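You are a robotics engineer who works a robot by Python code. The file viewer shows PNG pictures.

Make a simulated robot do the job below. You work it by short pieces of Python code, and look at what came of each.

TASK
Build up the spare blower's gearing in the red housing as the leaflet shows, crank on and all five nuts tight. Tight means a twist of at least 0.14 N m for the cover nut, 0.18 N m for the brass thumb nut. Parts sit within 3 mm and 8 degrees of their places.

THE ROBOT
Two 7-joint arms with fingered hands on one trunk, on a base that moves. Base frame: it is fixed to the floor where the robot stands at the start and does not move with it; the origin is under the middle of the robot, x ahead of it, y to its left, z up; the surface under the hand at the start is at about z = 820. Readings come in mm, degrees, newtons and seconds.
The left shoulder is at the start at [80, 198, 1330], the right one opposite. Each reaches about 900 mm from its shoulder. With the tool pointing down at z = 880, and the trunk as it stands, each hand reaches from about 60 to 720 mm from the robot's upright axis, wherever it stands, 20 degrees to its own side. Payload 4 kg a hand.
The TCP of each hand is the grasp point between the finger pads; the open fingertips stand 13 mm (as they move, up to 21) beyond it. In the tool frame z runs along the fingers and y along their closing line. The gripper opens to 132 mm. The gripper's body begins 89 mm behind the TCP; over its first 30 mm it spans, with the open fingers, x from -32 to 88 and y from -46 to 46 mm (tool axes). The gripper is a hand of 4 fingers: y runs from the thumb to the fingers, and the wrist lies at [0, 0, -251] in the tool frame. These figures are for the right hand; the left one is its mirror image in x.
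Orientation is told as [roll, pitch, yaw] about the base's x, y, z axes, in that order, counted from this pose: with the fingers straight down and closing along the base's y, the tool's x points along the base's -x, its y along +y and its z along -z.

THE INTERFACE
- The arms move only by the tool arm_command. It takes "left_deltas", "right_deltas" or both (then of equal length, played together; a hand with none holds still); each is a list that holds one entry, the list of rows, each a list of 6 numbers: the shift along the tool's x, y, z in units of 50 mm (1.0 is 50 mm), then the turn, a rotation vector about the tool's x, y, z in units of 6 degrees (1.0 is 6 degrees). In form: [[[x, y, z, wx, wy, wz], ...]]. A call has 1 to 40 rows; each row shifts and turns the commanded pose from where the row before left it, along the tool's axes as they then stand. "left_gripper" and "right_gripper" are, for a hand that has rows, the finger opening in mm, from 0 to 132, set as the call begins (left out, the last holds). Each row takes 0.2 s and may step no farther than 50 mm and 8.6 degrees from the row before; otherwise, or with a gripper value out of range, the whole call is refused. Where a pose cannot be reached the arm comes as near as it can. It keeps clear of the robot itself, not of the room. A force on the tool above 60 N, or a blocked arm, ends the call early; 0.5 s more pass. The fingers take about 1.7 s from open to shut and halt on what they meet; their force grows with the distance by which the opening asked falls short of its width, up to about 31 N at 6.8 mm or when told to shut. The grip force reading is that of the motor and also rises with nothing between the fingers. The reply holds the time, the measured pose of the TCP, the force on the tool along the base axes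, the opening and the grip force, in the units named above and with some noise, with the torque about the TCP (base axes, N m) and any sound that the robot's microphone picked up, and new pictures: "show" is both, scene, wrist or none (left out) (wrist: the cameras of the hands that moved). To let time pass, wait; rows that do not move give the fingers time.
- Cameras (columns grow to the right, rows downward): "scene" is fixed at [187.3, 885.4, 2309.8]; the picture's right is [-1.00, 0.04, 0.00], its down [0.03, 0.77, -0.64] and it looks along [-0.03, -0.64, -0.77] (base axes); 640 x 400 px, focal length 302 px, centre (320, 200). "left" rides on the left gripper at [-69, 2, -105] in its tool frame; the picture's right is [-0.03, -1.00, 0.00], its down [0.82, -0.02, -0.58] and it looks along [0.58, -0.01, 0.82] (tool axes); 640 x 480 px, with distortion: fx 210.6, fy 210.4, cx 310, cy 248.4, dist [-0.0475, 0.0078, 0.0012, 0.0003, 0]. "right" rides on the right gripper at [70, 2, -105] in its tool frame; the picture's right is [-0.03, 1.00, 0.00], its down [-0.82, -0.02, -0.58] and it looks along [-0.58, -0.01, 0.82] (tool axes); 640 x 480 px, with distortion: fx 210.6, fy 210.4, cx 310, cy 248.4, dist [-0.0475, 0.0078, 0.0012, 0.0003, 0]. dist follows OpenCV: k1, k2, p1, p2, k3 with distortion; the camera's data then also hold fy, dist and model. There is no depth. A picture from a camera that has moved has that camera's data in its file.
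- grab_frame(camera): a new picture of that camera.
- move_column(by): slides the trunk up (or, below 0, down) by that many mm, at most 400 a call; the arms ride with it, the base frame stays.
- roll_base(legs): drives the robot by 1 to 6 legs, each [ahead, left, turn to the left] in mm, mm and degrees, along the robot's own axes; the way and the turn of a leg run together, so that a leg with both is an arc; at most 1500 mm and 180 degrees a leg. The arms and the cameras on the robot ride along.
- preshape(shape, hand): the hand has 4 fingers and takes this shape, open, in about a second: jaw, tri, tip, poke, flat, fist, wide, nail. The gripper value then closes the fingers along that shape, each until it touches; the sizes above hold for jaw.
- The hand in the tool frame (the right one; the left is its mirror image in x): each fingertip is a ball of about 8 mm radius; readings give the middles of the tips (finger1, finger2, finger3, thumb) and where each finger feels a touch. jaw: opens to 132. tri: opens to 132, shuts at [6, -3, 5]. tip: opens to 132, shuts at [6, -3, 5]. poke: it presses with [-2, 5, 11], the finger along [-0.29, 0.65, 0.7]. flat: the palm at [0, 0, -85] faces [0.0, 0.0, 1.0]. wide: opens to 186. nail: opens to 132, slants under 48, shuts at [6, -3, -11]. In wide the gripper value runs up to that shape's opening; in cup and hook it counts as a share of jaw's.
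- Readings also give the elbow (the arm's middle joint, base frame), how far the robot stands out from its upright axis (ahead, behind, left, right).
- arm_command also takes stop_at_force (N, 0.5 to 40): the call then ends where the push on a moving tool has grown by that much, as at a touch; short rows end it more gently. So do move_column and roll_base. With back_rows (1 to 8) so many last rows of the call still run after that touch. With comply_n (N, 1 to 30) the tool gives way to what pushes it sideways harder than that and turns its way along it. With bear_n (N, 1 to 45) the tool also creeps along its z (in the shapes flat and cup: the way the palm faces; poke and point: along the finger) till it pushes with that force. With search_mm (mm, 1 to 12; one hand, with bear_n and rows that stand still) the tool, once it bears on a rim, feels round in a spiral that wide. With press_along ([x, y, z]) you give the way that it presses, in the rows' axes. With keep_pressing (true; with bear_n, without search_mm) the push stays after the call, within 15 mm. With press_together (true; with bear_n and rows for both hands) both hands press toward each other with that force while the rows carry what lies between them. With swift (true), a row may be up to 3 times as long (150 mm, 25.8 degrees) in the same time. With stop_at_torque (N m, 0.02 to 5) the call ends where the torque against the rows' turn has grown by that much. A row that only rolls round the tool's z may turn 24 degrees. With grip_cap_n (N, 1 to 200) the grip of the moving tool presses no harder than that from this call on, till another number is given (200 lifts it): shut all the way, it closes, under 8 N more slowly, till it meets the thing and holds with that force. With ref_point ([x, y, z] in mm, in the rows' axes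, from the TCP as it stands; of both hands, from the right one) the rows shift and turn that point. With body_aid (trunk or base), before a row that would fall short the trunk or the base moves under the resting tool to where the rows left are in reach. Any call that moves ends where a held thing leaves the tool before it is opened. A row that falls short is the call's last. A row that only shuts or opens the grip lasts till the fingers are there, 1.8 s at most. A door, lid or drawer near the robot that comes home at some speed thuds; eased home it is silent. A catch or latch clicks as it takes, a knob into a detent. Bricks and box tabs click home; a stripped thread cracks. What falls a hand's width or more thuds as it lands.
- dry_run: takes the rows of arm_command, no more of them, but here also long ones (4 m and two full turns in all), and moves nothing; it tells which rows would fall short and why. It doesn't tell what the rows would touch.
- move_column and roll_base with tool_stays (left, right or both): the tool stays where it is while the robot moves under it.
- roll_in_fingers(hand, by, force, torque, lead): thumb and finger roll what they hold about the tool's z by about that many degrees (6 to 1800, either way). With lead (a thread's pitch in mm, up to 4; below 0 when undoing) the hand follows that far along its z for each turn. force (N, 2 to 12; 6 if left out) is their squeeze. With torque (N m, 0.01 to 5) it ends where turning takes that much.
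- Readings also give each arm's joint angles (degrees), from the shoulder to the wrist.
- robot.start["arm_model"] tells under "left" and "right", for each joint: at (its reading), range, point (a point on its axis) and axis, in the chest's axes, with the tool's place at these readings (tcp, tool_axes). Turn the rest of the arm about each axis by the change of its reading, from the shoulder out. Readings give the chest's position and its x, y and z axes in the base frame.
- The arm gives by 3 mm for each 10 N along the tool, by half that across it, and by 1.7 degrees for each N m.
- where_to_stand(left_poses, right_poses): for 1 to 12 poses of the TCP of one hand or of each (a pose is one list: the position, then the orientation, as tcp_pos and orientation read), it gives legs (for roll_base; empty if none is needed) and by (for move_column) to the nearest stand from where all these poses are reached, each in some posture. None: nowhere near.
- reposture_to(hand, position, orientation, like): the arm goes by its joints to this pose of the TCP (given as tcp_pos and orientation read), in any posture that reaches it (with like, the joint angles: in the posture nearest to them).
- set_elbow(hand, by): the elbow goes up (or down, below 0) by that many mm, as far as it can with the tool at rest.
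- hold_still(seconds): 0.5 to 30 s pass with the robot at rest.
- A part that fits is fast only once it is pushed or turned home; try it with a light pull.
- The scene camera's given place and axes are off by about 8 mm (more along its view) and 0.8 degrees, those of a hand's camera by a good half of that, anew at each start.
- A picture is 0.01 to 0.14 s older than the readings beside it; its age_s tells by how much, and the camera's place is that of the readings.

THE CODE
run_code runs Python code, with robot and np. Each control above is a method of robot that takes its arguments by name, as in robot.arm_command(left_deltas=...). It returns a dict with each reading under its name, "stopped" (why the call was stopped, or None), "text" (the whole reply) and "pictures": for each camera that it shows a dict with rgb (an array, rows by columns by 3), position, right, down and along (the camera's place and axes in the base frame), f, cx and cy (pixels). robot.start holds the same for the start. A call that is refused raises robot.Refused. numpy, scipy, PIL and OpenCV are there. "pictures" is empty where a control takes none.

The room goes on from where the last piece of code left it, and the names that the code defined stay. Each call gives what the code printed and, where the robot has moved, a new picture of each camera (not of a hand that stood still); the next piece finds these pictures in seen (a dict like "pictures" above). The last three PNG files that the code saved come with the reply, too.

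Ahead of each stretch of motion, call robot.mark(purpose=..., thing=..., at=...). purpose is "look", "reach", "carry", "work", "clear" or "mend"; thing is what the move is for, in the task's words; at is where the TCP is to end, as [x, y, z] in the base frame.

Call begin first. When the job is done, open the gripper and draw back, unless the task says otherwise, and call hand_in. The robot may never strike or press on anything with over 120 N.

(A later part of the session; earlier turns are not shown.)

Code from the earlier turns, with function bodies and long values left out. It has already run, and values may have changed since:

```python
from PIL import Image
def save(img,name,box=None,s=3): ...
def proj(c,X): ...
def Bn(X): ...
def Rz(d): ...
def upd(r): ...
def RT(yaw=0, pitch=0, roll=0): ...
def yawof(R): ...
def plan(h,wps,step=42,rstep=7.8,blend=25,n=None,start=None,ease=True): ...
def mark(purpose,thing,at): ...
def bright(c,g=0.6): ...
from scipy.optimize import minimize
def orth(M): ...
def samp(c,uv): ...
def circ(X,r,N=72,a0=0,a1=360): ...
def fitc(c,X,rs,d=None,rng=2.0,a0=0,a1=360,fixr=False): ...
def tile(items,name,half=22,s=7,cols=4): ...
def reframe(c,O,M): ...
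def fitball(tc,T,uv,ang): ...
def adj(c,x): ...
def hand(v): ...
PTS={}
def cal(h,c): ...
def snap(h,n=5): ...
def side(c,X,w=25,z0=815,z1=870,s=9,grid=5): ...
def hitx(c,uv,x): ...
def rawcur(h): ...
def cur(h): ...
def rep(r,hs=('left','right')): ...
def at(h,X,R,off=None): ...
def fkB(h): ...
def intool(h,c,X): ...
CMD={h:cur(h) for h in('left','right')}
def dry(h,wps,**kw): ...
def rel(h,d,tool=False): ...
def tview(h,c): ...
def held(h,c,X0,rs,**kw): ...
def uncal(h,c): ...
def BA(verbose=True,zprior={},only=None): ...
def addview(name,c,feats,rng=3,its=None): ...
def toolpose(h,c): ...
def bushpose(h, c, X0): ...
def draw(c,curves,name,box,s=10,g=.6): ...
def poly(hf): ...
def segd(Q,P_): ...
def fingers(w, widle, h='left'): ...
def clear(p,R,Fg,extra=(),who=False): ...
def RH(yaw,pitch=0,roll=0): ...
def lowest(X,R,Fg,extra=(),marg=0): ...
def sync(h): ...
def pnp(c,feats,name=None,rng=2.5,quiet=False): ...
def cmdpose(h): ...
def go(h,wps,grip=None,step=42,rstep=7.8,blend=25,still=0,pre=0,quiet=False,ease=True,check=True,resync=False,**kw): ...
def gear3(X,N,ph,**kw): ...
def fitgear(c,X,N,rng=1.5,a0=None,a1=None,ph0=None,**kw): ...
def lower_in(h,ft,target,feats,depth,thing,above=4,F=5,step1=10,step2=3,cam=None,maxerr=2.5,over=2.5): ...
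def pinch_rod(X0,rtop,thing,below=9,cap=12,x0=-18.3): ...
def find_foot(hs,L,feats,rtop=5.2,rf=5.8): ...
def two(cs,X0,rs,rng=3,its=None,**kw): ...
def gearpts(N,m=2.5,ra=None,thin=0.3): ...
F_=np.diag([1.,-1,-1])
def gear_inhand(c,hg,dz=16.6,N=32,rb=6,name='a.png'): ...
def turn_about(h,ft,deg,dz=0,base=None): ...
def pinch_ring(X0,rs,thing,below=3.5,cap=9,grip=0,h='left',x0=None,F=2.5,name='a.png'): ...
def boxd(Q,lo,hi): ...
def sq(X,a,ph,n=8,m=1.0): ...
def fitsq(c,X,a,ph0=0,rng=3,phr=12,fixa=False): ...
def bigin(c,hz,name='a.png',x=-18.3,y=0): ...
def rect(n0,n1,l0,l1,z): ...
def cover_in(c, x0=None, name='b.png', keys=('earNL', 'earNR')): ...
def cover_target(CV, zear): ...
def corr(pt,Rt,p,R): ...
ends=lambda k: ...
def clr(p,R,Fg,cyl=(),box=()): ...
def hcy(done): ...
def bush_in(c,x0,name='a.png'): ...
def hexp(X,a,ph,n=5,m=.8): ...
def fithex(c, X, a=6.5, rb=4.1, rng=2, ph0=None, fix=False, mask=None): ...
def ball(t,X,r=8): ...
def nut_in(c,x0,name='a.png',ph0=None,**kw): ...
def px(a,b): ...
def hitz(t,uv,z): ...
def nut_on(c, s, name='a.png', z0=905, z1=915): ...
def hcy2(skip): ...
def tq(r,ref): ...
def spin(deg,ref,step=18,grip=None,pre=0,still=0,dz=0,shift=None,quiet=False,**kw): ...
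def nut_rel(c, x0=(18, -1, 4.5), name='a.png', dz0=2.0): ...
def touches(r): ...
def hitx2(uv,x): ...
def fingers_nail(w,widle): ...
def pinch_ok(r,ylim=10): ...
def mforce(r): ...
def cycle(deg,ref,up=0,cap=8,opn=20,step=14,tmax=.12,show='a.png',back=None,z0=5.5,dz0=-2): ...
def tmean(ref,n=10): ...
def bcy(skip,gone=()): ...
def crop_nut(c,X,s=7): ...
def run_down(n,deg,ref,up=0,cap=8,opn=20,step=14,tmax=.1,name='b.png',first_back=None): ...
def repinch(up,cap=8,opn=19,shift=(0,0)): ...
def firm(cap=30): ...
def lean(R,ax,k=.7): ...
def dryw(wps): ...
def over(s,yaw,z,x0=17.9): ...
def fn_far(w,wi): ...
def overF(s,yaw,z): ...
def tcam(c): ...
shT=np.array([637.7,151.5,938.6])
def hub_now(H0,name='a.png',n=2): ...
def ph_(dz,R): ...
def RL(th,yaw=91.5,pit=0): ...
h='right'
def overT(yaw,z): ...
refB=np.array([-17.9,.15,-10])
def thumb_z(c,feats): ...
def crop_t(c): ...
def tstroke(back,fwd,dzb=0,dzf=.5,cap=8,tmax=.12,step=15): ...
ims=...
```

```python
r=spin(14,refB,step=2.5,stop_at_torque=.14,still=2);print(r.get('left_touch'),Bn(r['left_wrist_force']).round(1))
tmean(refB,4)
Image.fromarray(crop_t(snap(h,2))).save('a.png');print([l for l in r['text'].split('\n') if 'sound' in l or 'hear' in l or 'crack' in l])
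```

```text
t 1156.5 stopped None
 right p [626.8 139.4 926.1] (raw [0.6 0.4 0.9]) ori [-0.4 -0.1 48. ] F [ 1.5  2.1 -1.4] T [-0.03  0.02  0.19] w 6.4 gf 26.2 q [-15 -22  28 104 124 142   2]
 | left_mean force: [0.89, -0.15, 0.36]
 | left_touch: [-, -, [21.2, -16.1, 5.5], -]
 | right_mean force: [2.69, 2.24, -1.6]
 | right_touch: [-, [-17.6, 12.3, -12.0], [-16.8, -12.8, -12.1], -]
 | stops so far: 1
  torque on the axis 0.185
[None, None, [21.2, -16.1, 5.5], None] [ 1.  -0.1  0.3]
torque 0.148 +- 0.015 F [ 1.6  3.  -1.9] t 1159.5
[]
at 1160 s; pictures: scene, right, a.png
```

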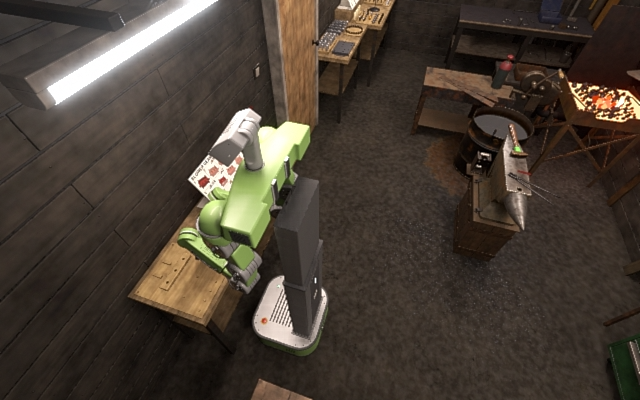

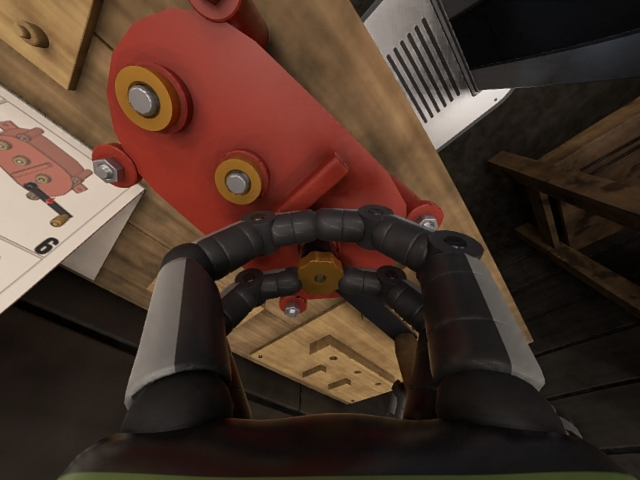

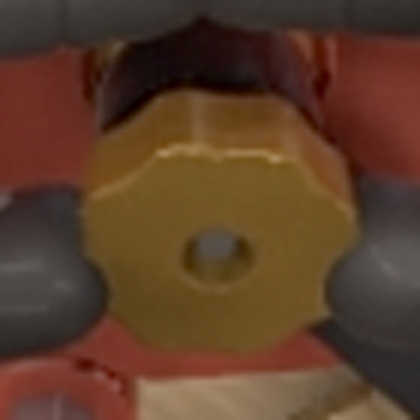

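```python
refB2=np.array([-17.3,0,-10])
for i in range(5):
    rows=[[0,0,0,0,0,1.5/6]]*2+[[0.]*6]*2
    r=upd(robot.arm_command(right_deltas=[rows],ref_point=[float(x) for x in refB2]));T=np.mean([tq(r,refB2),tq(upd(robot.hold_still(seconds=.5)),refB2)])
    print(i,round(T,3),touches(r),r['right_finger_force'],mforce(r),'left',r.get('left_touch'),Bn(r['left_mean force']).round(1),r['stopped'])
    if T>.29 or r['stopped']: break
sync(h);Image.fromarray(crop_t(snap(h,2))).save('a.png');print(r['text'][-400:])
```

```text
0 0.23  [-, [-18.5, 12.1, -11.6], [-18.0, -13.4, -11.5], -] 25.7 [ 1.3  2.8 -1.5] left [None, None, [21.3, -16.6, 6.1], None] [1.1 0.5 0.7] None
1 0.185  [-, [-17.8, 13.7, -12.1], [-16.4, -13.9, -11.9], -] 26.3 [ 1.5  3.5 -2.6] left [None, None, [21.0, -14.9, 5.8], None] [ 1.6  0.1 -0.2] None
2 0.161  [-, [-18.3, 13.3, -12.4], [-16.3, -12.7, -11.7], -] 26.3 [ 4.1  4.9 -2.9] left [None, None, [21.6, -14.9, 5.9], None] [1.3 0.2 0.1] None
3 0.064  [-, [-15.5, 11.5, -12.7], [-16.3, -12.9, -12.6], -] 26.3 [ 8.2  7.2 -2.3] left None [0.2 0.  0.5] None
4 0.092  [-, [-16.1, 11.5, -13.2], [-15.9, -13.1, -12.9], -] 25.7 [ 9.8  7.4 -2.2] left [None, None, [20.9, -15.5, 6.0], None] [ 0.2 -0.2 -0.3] None
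 106.3, 123.8, 142.9, 17.0]
right_elbow: [336.4, -56.0, 1102.7]
right joints allow a turn about the tool's z of: [160.0, -200.0]
trunk travel left (down, up): [-834.0, 6.0]
robot x, y, heading: [332.7, 155.0, -19.4]
stands out: [431.0, 275.0, 281.0, 280.0]
chest position: [341.1, 155.8, 1425.8]
chest axes: [[0.942, -0.3355, -0.0031], [0.3355, 0.942, -0.0013], [0.0033, 0.0002, 1.0]]
stops so far: 1
at 1170 s; pictures: scene, right, a.png
```

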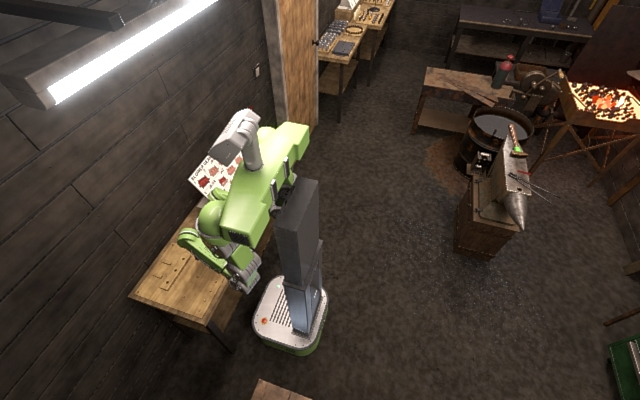

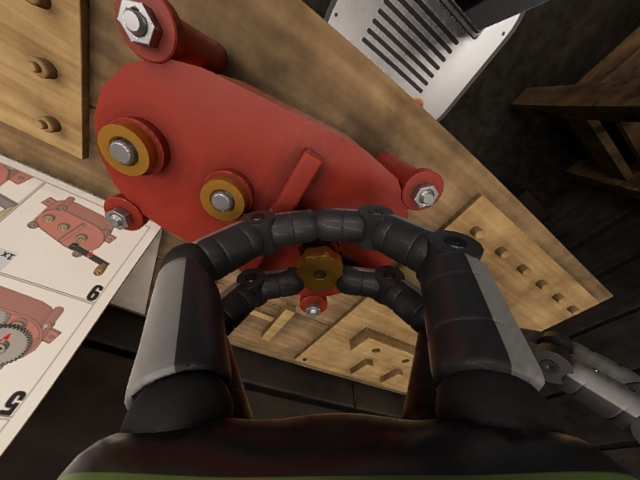

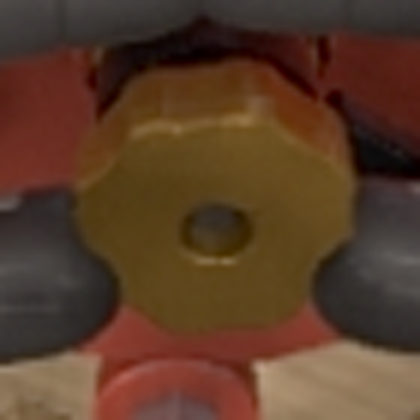

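```python
cPrev=snap(h,3)
mark('mend','brass thumb nut',CMD[h][0])
r=go(h,[],grip=34,still=4)
c=snap(h);cl=snap('left')
FA=[('tR',[12.5]),('tM',[12.5]),('nNL',[3.1]),('nNR',[3.1])]
for cc in (cPrev,c):
    c2,o=pnp(cc,FA,rng=3,name='c.png');p,R=toolpose(h,c2);X,rr=fitc(c2,np.array([637.5,151.6,941.7]),[3.3],rng=6);print(p,X,rr,R.T@(X-p))
u=proj(c2,shT)[0].astype(int)
draw(c2,[circ(np.array([637.5,151.6,941.7]),13),circ(np.array([637.5,151.6,928.3]),11.7),circ(PTS['tL'],12.5)],'a.png',(u[0]-50,u[1]-50,u[0]+50,u[1]+40),9,.6)
save(bright(cl,.7)['rgb'],'b.png',(240,170,380,330),6)
```

```text
t 1172.3 stopped None
 right p [627.5 142.1 926.8] (raw [-2.2 -0.1 -1.8]) ori [-0.1 -0.6 32.8] F [-0.2 -0.1 -0.2] T [ 0.01  0.   -0.01] w 34.3 gf 0.1 q [-16 -21  25 106 124 143  17]
 | left_mean force: [0.08, 0.12, -0.1]
 | right_mean force: [1.99, 1.14, -0.63]
 | stops so far: 1
  cmd [625.6 144.4 926.1]
pnp shift [-0.    0.26  0.14] rot [-0.01  0.28  0.01] {'tR': [0.6, -0.5], 'tM': [-0.7, -1.0], 'nNL': [4.9, 0.3], 'nNR': [-0.6, 1.3]}
[625.25 144.99 927.59] [635.42 151.73 941.7 ] [3.43] [-12.31   0.09 -14.02]
pnp shift [-1.05  0.53 -1.26] rot [ 0.11 -0.05  0.24] {'tR': [1.2, 0.1], 'tM': [1.2, -0.3], 'nNL': [-1.2, 8.9], 'nNR': [-0.4, -0.6]}
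[626.36 142.47 925.43] [636.27 151.54 941.7 ] [2.91] [-13.37   2.3  -16.16]
at 1172 s; pictures: scene, right, c.png, a.png, b.png
```

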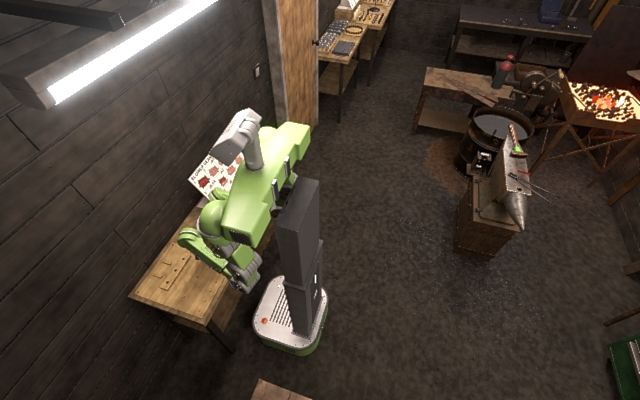

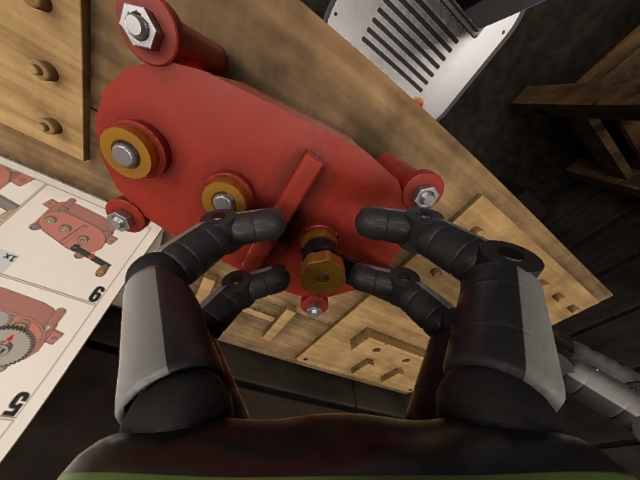

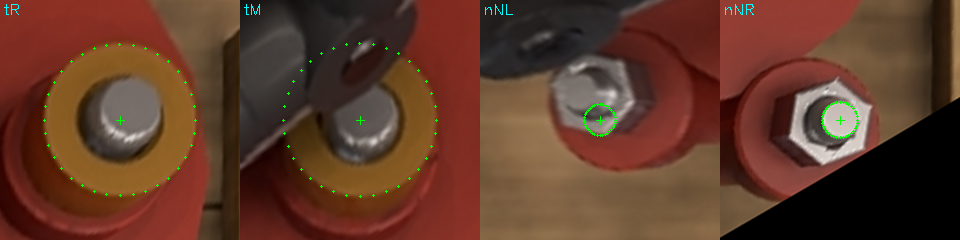

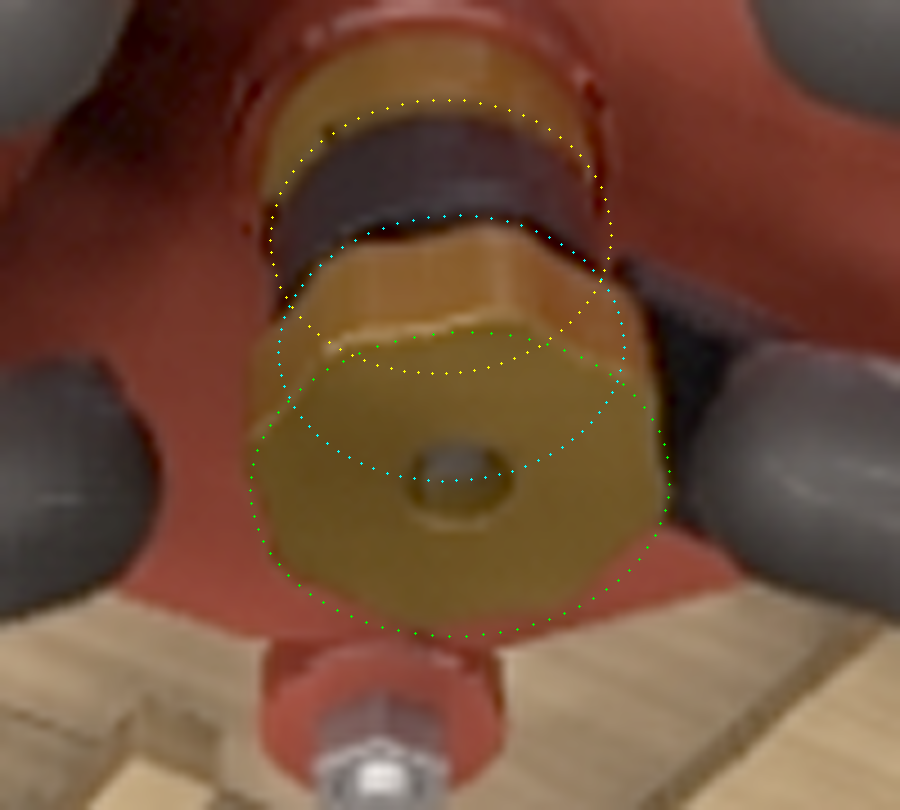

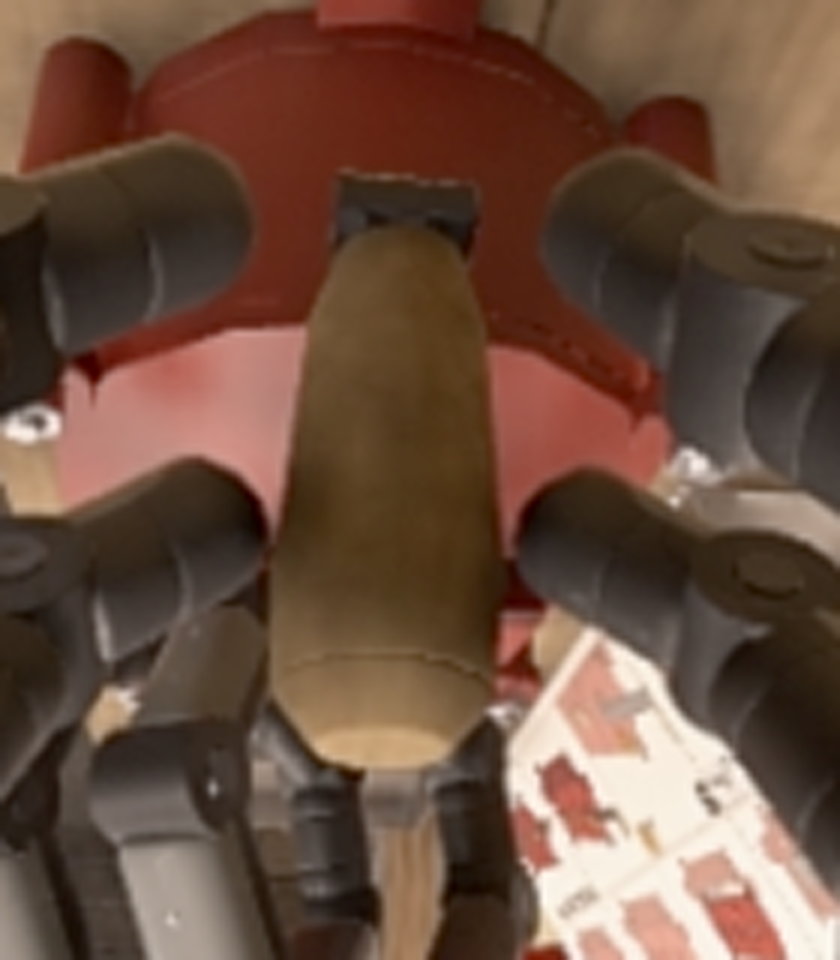

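```python
c2,o=pnp(c,[('tR',[12.5]),('nNR',[3.1]),('nFL',[3.1])],rng=2.5);p,R=toolpose(h,c2)
def lobes(c,X0):
    def curve(x,dr=0):
        t=np.radians(np.arange(0,360,3.));r_=x[3]+.55*np.cos(8*(t-np.radians(x[2])))+dr
        return np.c_[X0[0]+x[0]+r_*np.cos(t),X0[1]+x[1]+r_*np.sin(t),np.full(len(t),X0[2])]
    def sc(x): return -np.mean(np.linalg.norm(samp(c,proj(c,curve(x,.5)))-samp(c,proj(c,curve(x,-.5))),axis=1)**.7)
    best=min(([a,b,ph,12.6] for a in(-2,-1,0,1) for b in(-1,0,1) for ph in range(0,45,5)),key=lambda x:sc(np.array(x,float)))
    r=minimize(sc,np.array(best,float),method='Nelder-Mead',options=dict(initial_simplex=np.vstack([best,np.array(best)+np.diag([.4,.4,3,.3])])))
    return X0+[r.x[0],r.x[1],0],r.x[2]%45,r.x[3],curve(r.x)
X,ph,r0,cv=lobes(c2,np.array([637.5,151.6,941.5]));print(X,ph,r0,'flute',(ph+22.5)%45,'yaw',yawof(R)[2],R.T@(X-p))
u=proj(c2,X)[0].astype(int);draw(c2,[cv],'a.png',(u[0]-40,u[1]-40,u[0]+40,u[1]+30),10,.6)
```

```text
pnp shift [-1.68  0.98  0.15] rot [-0.05  0.04  0.21] {'tR': [1.5, -0.7], 'nNR': [-0.2, -0.0], 'nFL': [-0.2, 2.5]}
[637.92 153.13 941.5 ] 20.533791262276285 13.132485815022292 flute 43.03379126227628 yaw 32.65679060024853 [-15.65   1.85 -14.29]
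at 1172 s; pictures: a.png
```

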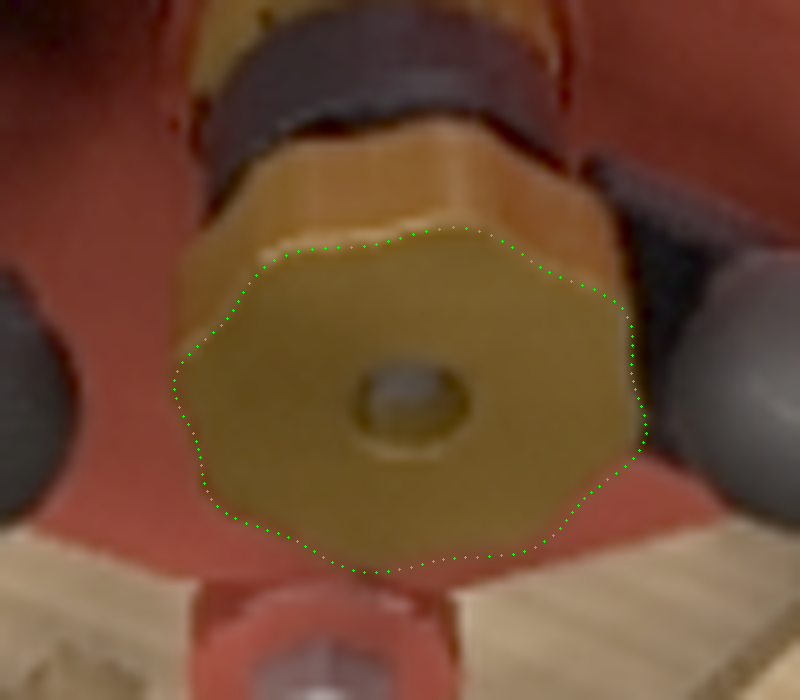

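```python
p0,R0=CMD[h];tt=np.array([-15.0,2.0,-15.]);Xn=p0+R0@tt
R1=Rz(11.5)@R0;R1=RT(yawof(R1)[2]);w=(Xn-R1@np.array([-18,0,-15.]),R1)
mark('mend','brass thumb nut',w[0])
r=go(h,[w],step=3,rstep=5,still=1,stop_at_force=5)
c=snap(h);cc=tcam(c);X,ph,r0,cv=lobes(cc,F_@np.array([-18,0,-15.]));print(F_@X,ph,r0)
u=proj(cc,X)[0].astype(int);draw(cc,[cv],'a.png',(u[0]-45,u[1]-40,u[0]+45,u[1]+30),10,.6)
```

```text
t 1173.5 stopped None
 right p [622.7 139.4 928.1] (raw [-0.8 -1.7 -2.6]) ori [ 0.  -0.2 44. ] F [0.5 0.2 0.2] T [-0.01 -0.03 -0.02] w 34.3 gf 0.0 q [-15 -22  28 105 124 143   5]
 | stops so far: 1
  cmd [624.1 141.6 926.2]
[-20.31  -1.12 -15.  ] 22.53950173852094 13.01868888566954
at 1174 s; pictures: scene, right, a.png
```

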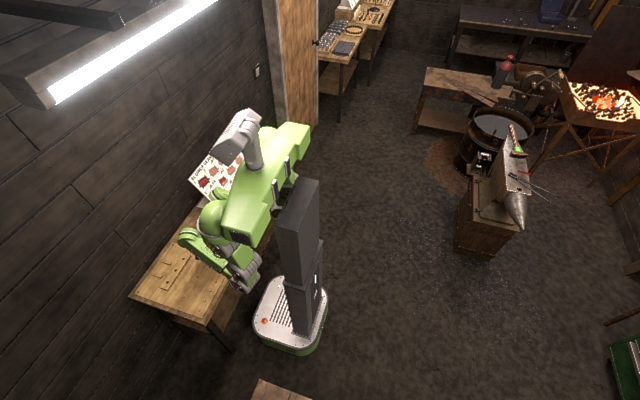

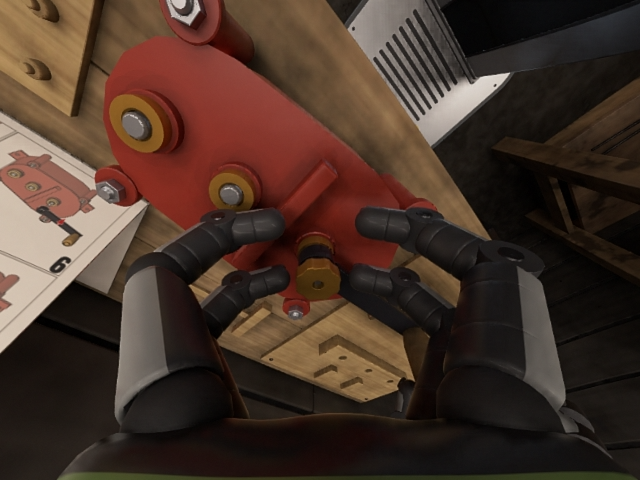

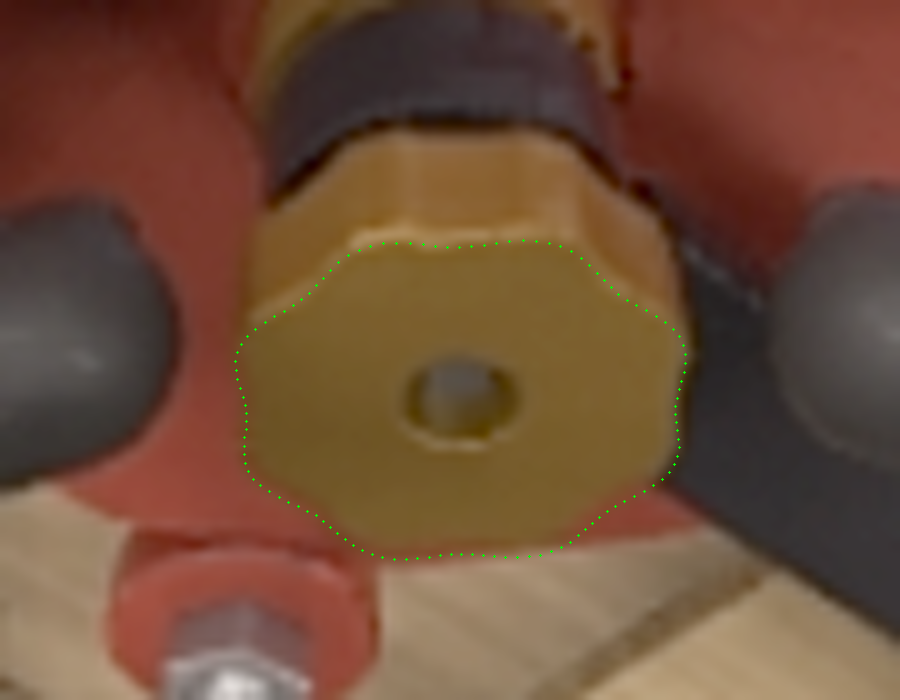

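```python
r=go(h,[rel(h,(-1.9,-1.0,0),True)],still=1,quiet=True)
c=snap(h,3);cc=tcam(c);X,ph,r0,cv=lobes(cc,F_@np.array([-18,0,-15.]));print(F_@X,ph,r0)
if abs(X[0]+18)<1.3:
    mark('work','brass thumb nut',CMD[h][0])
    r=go(h,[],grip=0,still=3,grip_cap_n=22,quiet=True);print(r['right_finger_force'],touches(r),mforce(r))
    c=snap(h,2);ims=[crop_t(c)];refB2=np.array([X[0],-X[1],-10.])
    r=spin(16,refB2,step=2,stop_at_torque=.3,still=2);print('left',r.get('left_touch'),Bn(r['left_wrist_force']).round(1))
    tmean(refB2,3);ims.append(crop_t(snap(h,2)));Image.fromarray(np.hstack(ims)).save('a.png')
```

```text
[-19.04  -0.63 -15.  ] 23.499263694380346 13.083093818774877
21.6  [-, [-17.4, 12.1, -12.4], [-19.1, -14.4, -11.5], -] [ 0.4  0.  -1.9]
t 1183.1 stopped None
 right p [620.7 142.3 926.1] (raw [-0.3  2.4 -1.1]) ori [-0.2  0.1 28.7] F [-1.2 -0.3 -2.5] T [-0.08  0.    0.28] w 6.6 gf 22.0 q [-16 -21  25 107 123 144  21]
 | left_mean force: [2.39, -0.56, -0.13]
 | left_touch: [-, -, [18.6, -15.1, 5.4], -]
 | right_mean force: [-0.52, -0.11, -2.9]
 | right_touch: [-, [-18.4, 13.8, -12.3], [-18.5, -13.4, -11.9], -]
 | stops so far: 1
  torque on the axis 0.275
left [None, None, [18.6, -15.1, 5.4], None] [2.4 0.  0. ]
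torque 0.237 +- 0.008 F [-0.9  0.1 -2. ] t 1185.4
at 1186 s; pictures: scene, right, a.png
```

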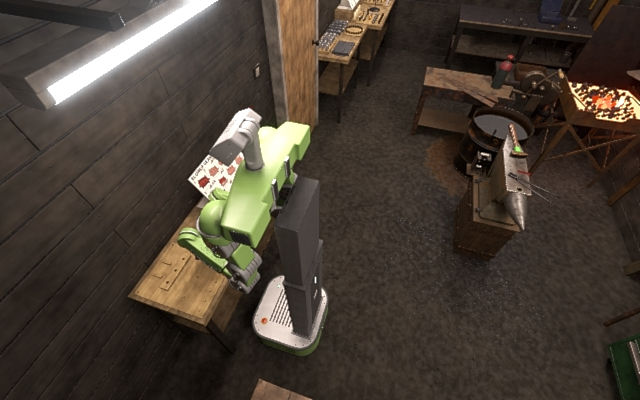

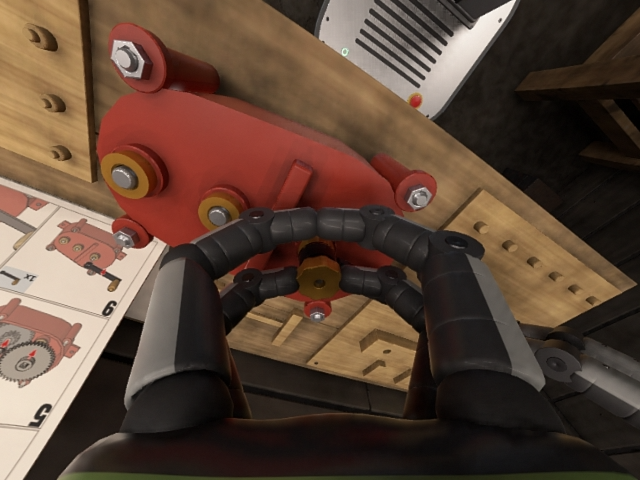

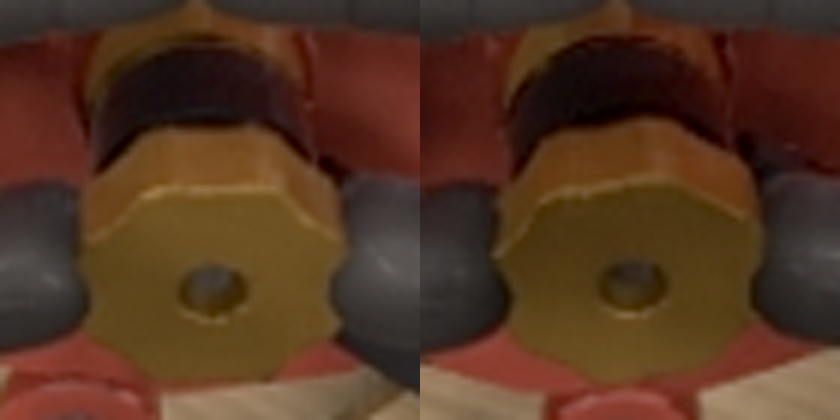

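```python
cc=tcam(snap(h,3));X,ph,r0,cv=lobes(cc,F_@np.array([-18,0,-15.]));print('lobes in hand',ph,'yaw',yawof(CMD[h][1])[2],'-> flute in bench',(ph+22.5+yawof(CMD[h][1])[2])%45)
p0,R0=CMD['right']
wR=[(p0+[0,-2,28],R0,10),(np.array([650,60,975.]),RT(55),30),(np.array([668,-15,985.]),RT(95))]
dry('right',wR)
p1,R1=CMD['left']
wL=[(p1+[2,22,14],RL(24,95),15),(np.array([650,380,1000.]),RL(8,95))]
dry('left',wL)
for p,R in plan('left',wL,18,6,25,start=CMD['left'])[1]: print((R.T@(np.array([635,266,989.])-p)).round(0),(R.T@(np.array([635,266,950.])-p)).round(0))
```

```text
lobes in hand 32.20917064258194 yaw 28.634464578165975 -> flute in bench 38.34363522074791
11 rows: every row is in reach
4 rows: every row is in reach
[ 34.   2. -11.] [17.  2. 24.]
[44.  5.  2.] [28.  5. 38.]
[56.  9. 11.] [43.  9. 47.]
[71. 14. 18.] [59. 14. 55.]
[86. 18. 23.] [77. 18. 61.]
[102.  23.  26.] [96. 23. 64.]
[110.  25.  27.] [104.  25.  65.]
at 1188 s; pictures: scene
```

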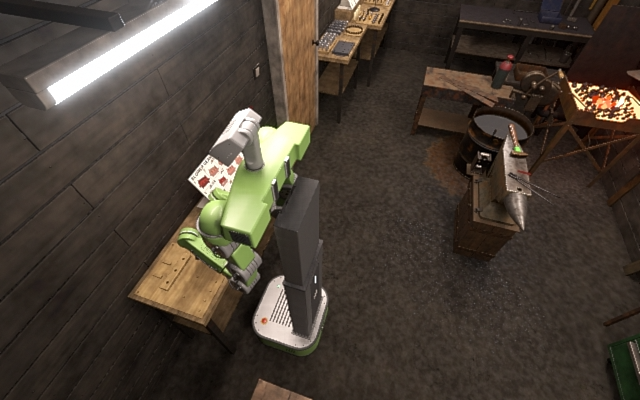

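```python
h='right';mark('clear','brass thumb nut',wR[-1][0])
r=go(h,wR,grip=44,pre=3,still=0)
h='left';mark('clear','crank handle',wL[-1][0])
r=go(h,wL,grip=55,pre=2,step=25,still=1)
cr=snap('right');cl=snap('left')
save(bright(cr,.7)['rgb'],'a.png',(210,190,430,410),4);save(bright(cl,.7)['rgb'],'b.png',(200,190,420,410),4)
```

```text
t 1192.7 stopped None
 right p [666.1 -14.8 986.3] (raw [ 0.6 -2.2 -1.4]) ori [ 0.2 -0.  94.5] F [ 0.3  0.7 -0.3] T [-0.05 -0.02 -0.01] w 43.1 gf 0.0 q [ 14 -31  63  80 121 146 -77]
 | stops so far: 1
  cmd [668. -15. 985.]
t 1195.6 stopped None
 left p [648.9 379.2 999.8] (raw [0.2 1.7 0.3]) ori [-0.1  7.9 95.1] F [-0.5  0.  -0.3] T [ 0.03 -0.01 -0.01] w 54.3 gf 0.1 q [ -8 -24  44 101 113 165 -58]
 | stops so far: 1
  cmd [ 650.  380. 1000.]
at 1196 s; pictures: scene, right, left, a.png, b.png
```

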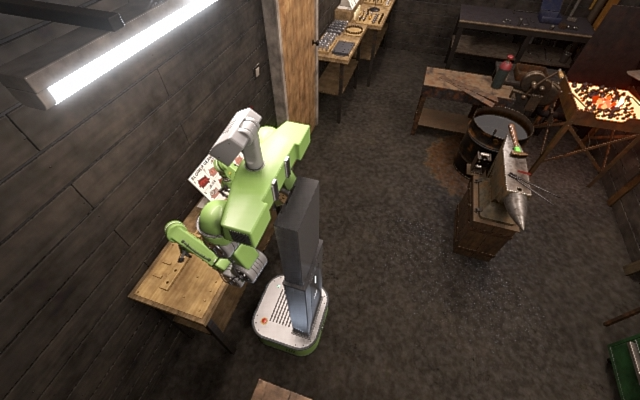

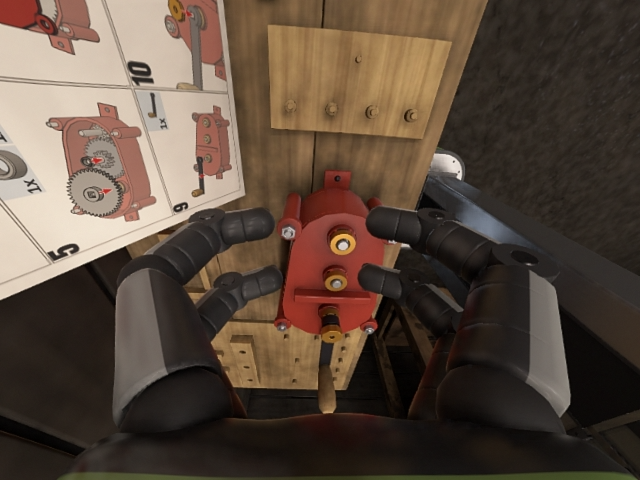

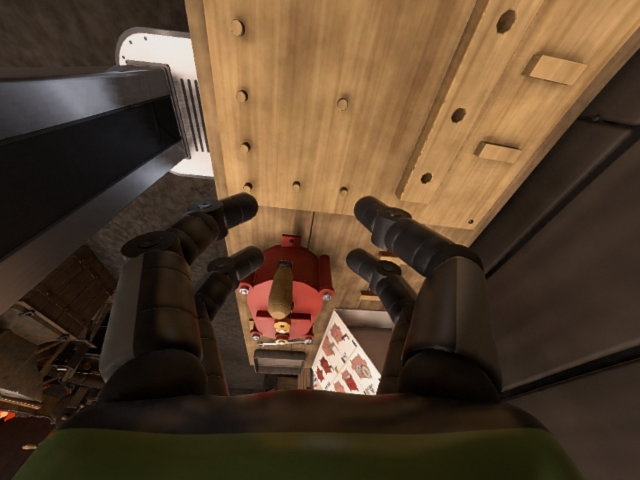

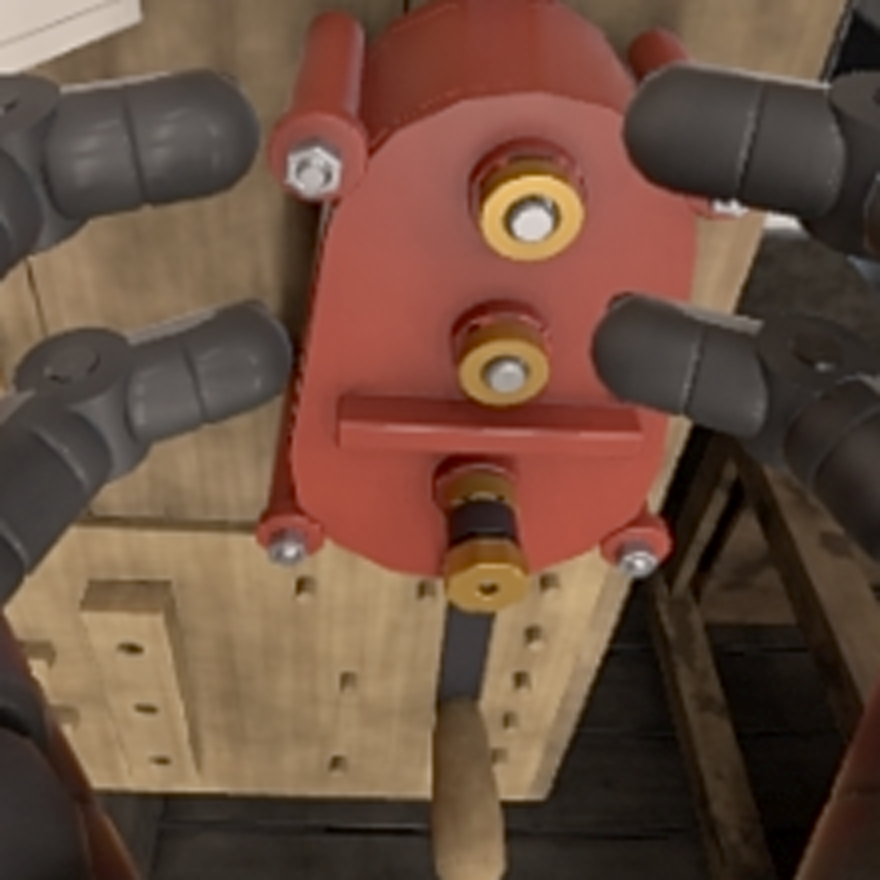

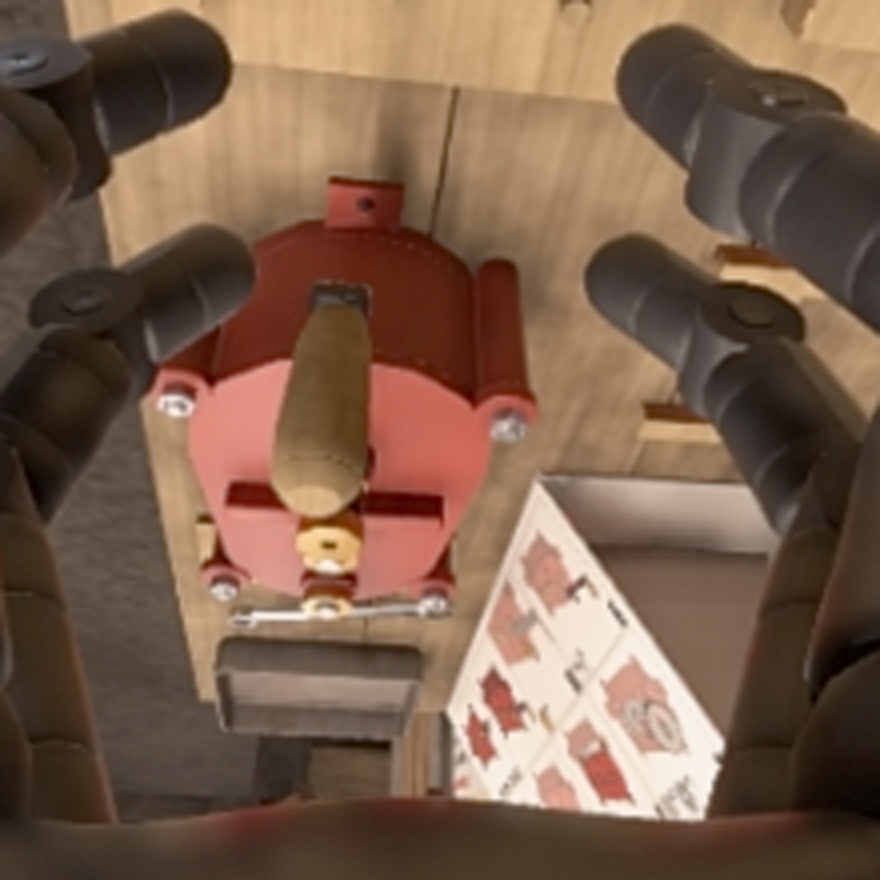

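```python
cr2,o=pnp(cr,[('tR',[12.5]),('tM',[12.5]),('nFR',[3.1]),('nNL',[3.1]),('nFL',[3.1])],rng=2.5)
cl2,o=pnp(cl,[('nNL',[3.1]),('nFL',[3.1]),('nFR',[3.1]),('nNR',[3.1])],rng=2)
its=[]
print('thumb nut top',two([cr2,cl2],np.array([637.6,151.7,941.5]),[3.3],rng=2.5,its=its))
X,rr=fitc(cl2,np.array([635,266,989.]),[7.3],rng=5);its.append((bright(cl2,.8),X,rr,'handle'));print('handle top',X,'direction from +l',np.degrees(np.arctan2(637.6-X[0],X[1]-151.6)))
tile(its,'a.png',half=22,s=7,cols=3)
u=proj(cr2,shT)[0].astype(int);hb_=np.array([637.6,151.6,928.3])
a=np.radians(1.5);dv=np.array([-np.sin(a),np.cos(a),0]);nv=np.array([np.cos(a),np.sin(a),0])
bar=np.array([hb_-[0,0,2]+dv*t+nv*s for t in np.arange(14,120,4) for s in(-8,8)])
draw(cr2,[circ(hb_+[0,0,13.2],13),circ(hb_-[0,0,11.3],11.7,a0=180,a1=360),circ(PTS['tM'],12.5),circ(PTS['tR'],12.5),bar],'b.png',(u[0]-55,u[1]-110,u[0]+55,u[1]+60),6,.7)
```

```text
pnp shift [-0.47  0.34 -0.45] rot [-0.01 -0.13  0.02] {'tR': [0.0, -0.5], 'tM': [0.3, -0.5], 'nFR': [3.0, 3.1], 'nNL': [-1.1, -0.3], 'nFL': [-0.7, 2.0]}
pnp shift [0.41 0.17 0.16] rot [-0.01  0.02  0.06] {'nNL': [-0.1, -0.0], 'nFL': [0.9, 0.1], 'nFR': [-1.0, 0.2], 'nNR': [0.1, -0.2]}
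thumb nut top (array([636.46, 152.36, 941.79]), [array([0.1, 0. ]), array([ 0.1, -0. ])])
handle top [633.64 269.43 989.  ] direction from +l 1.9246515839546676
at 1196 s; pictures: a.png, b.png
```

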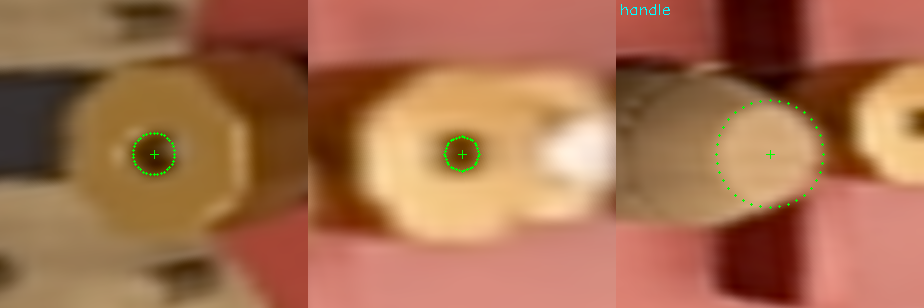

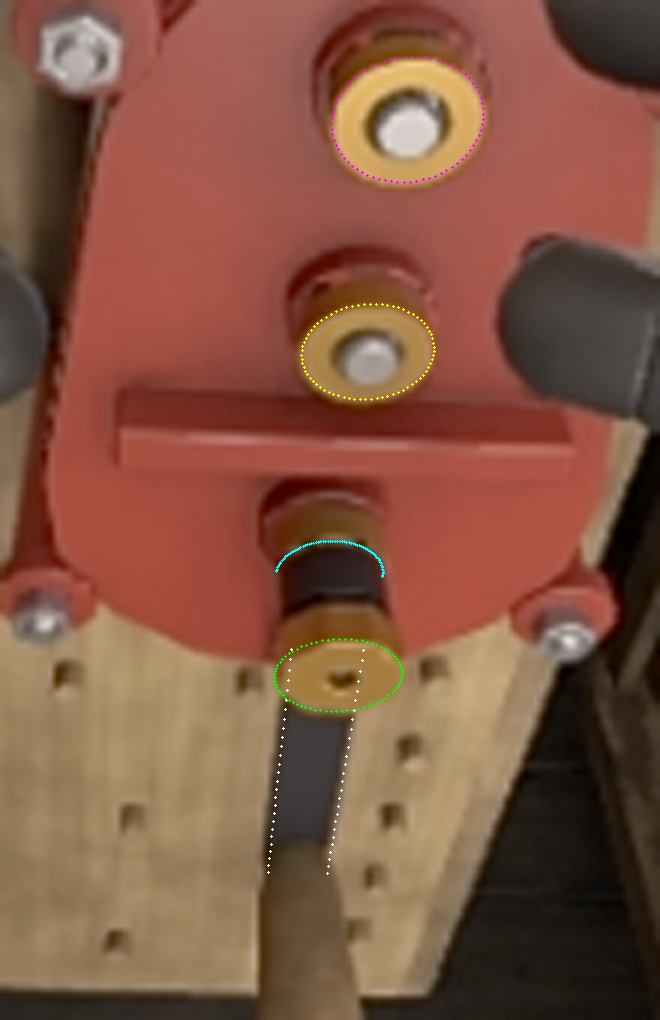

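Request:
hand_in()

```text
Handed in.
```

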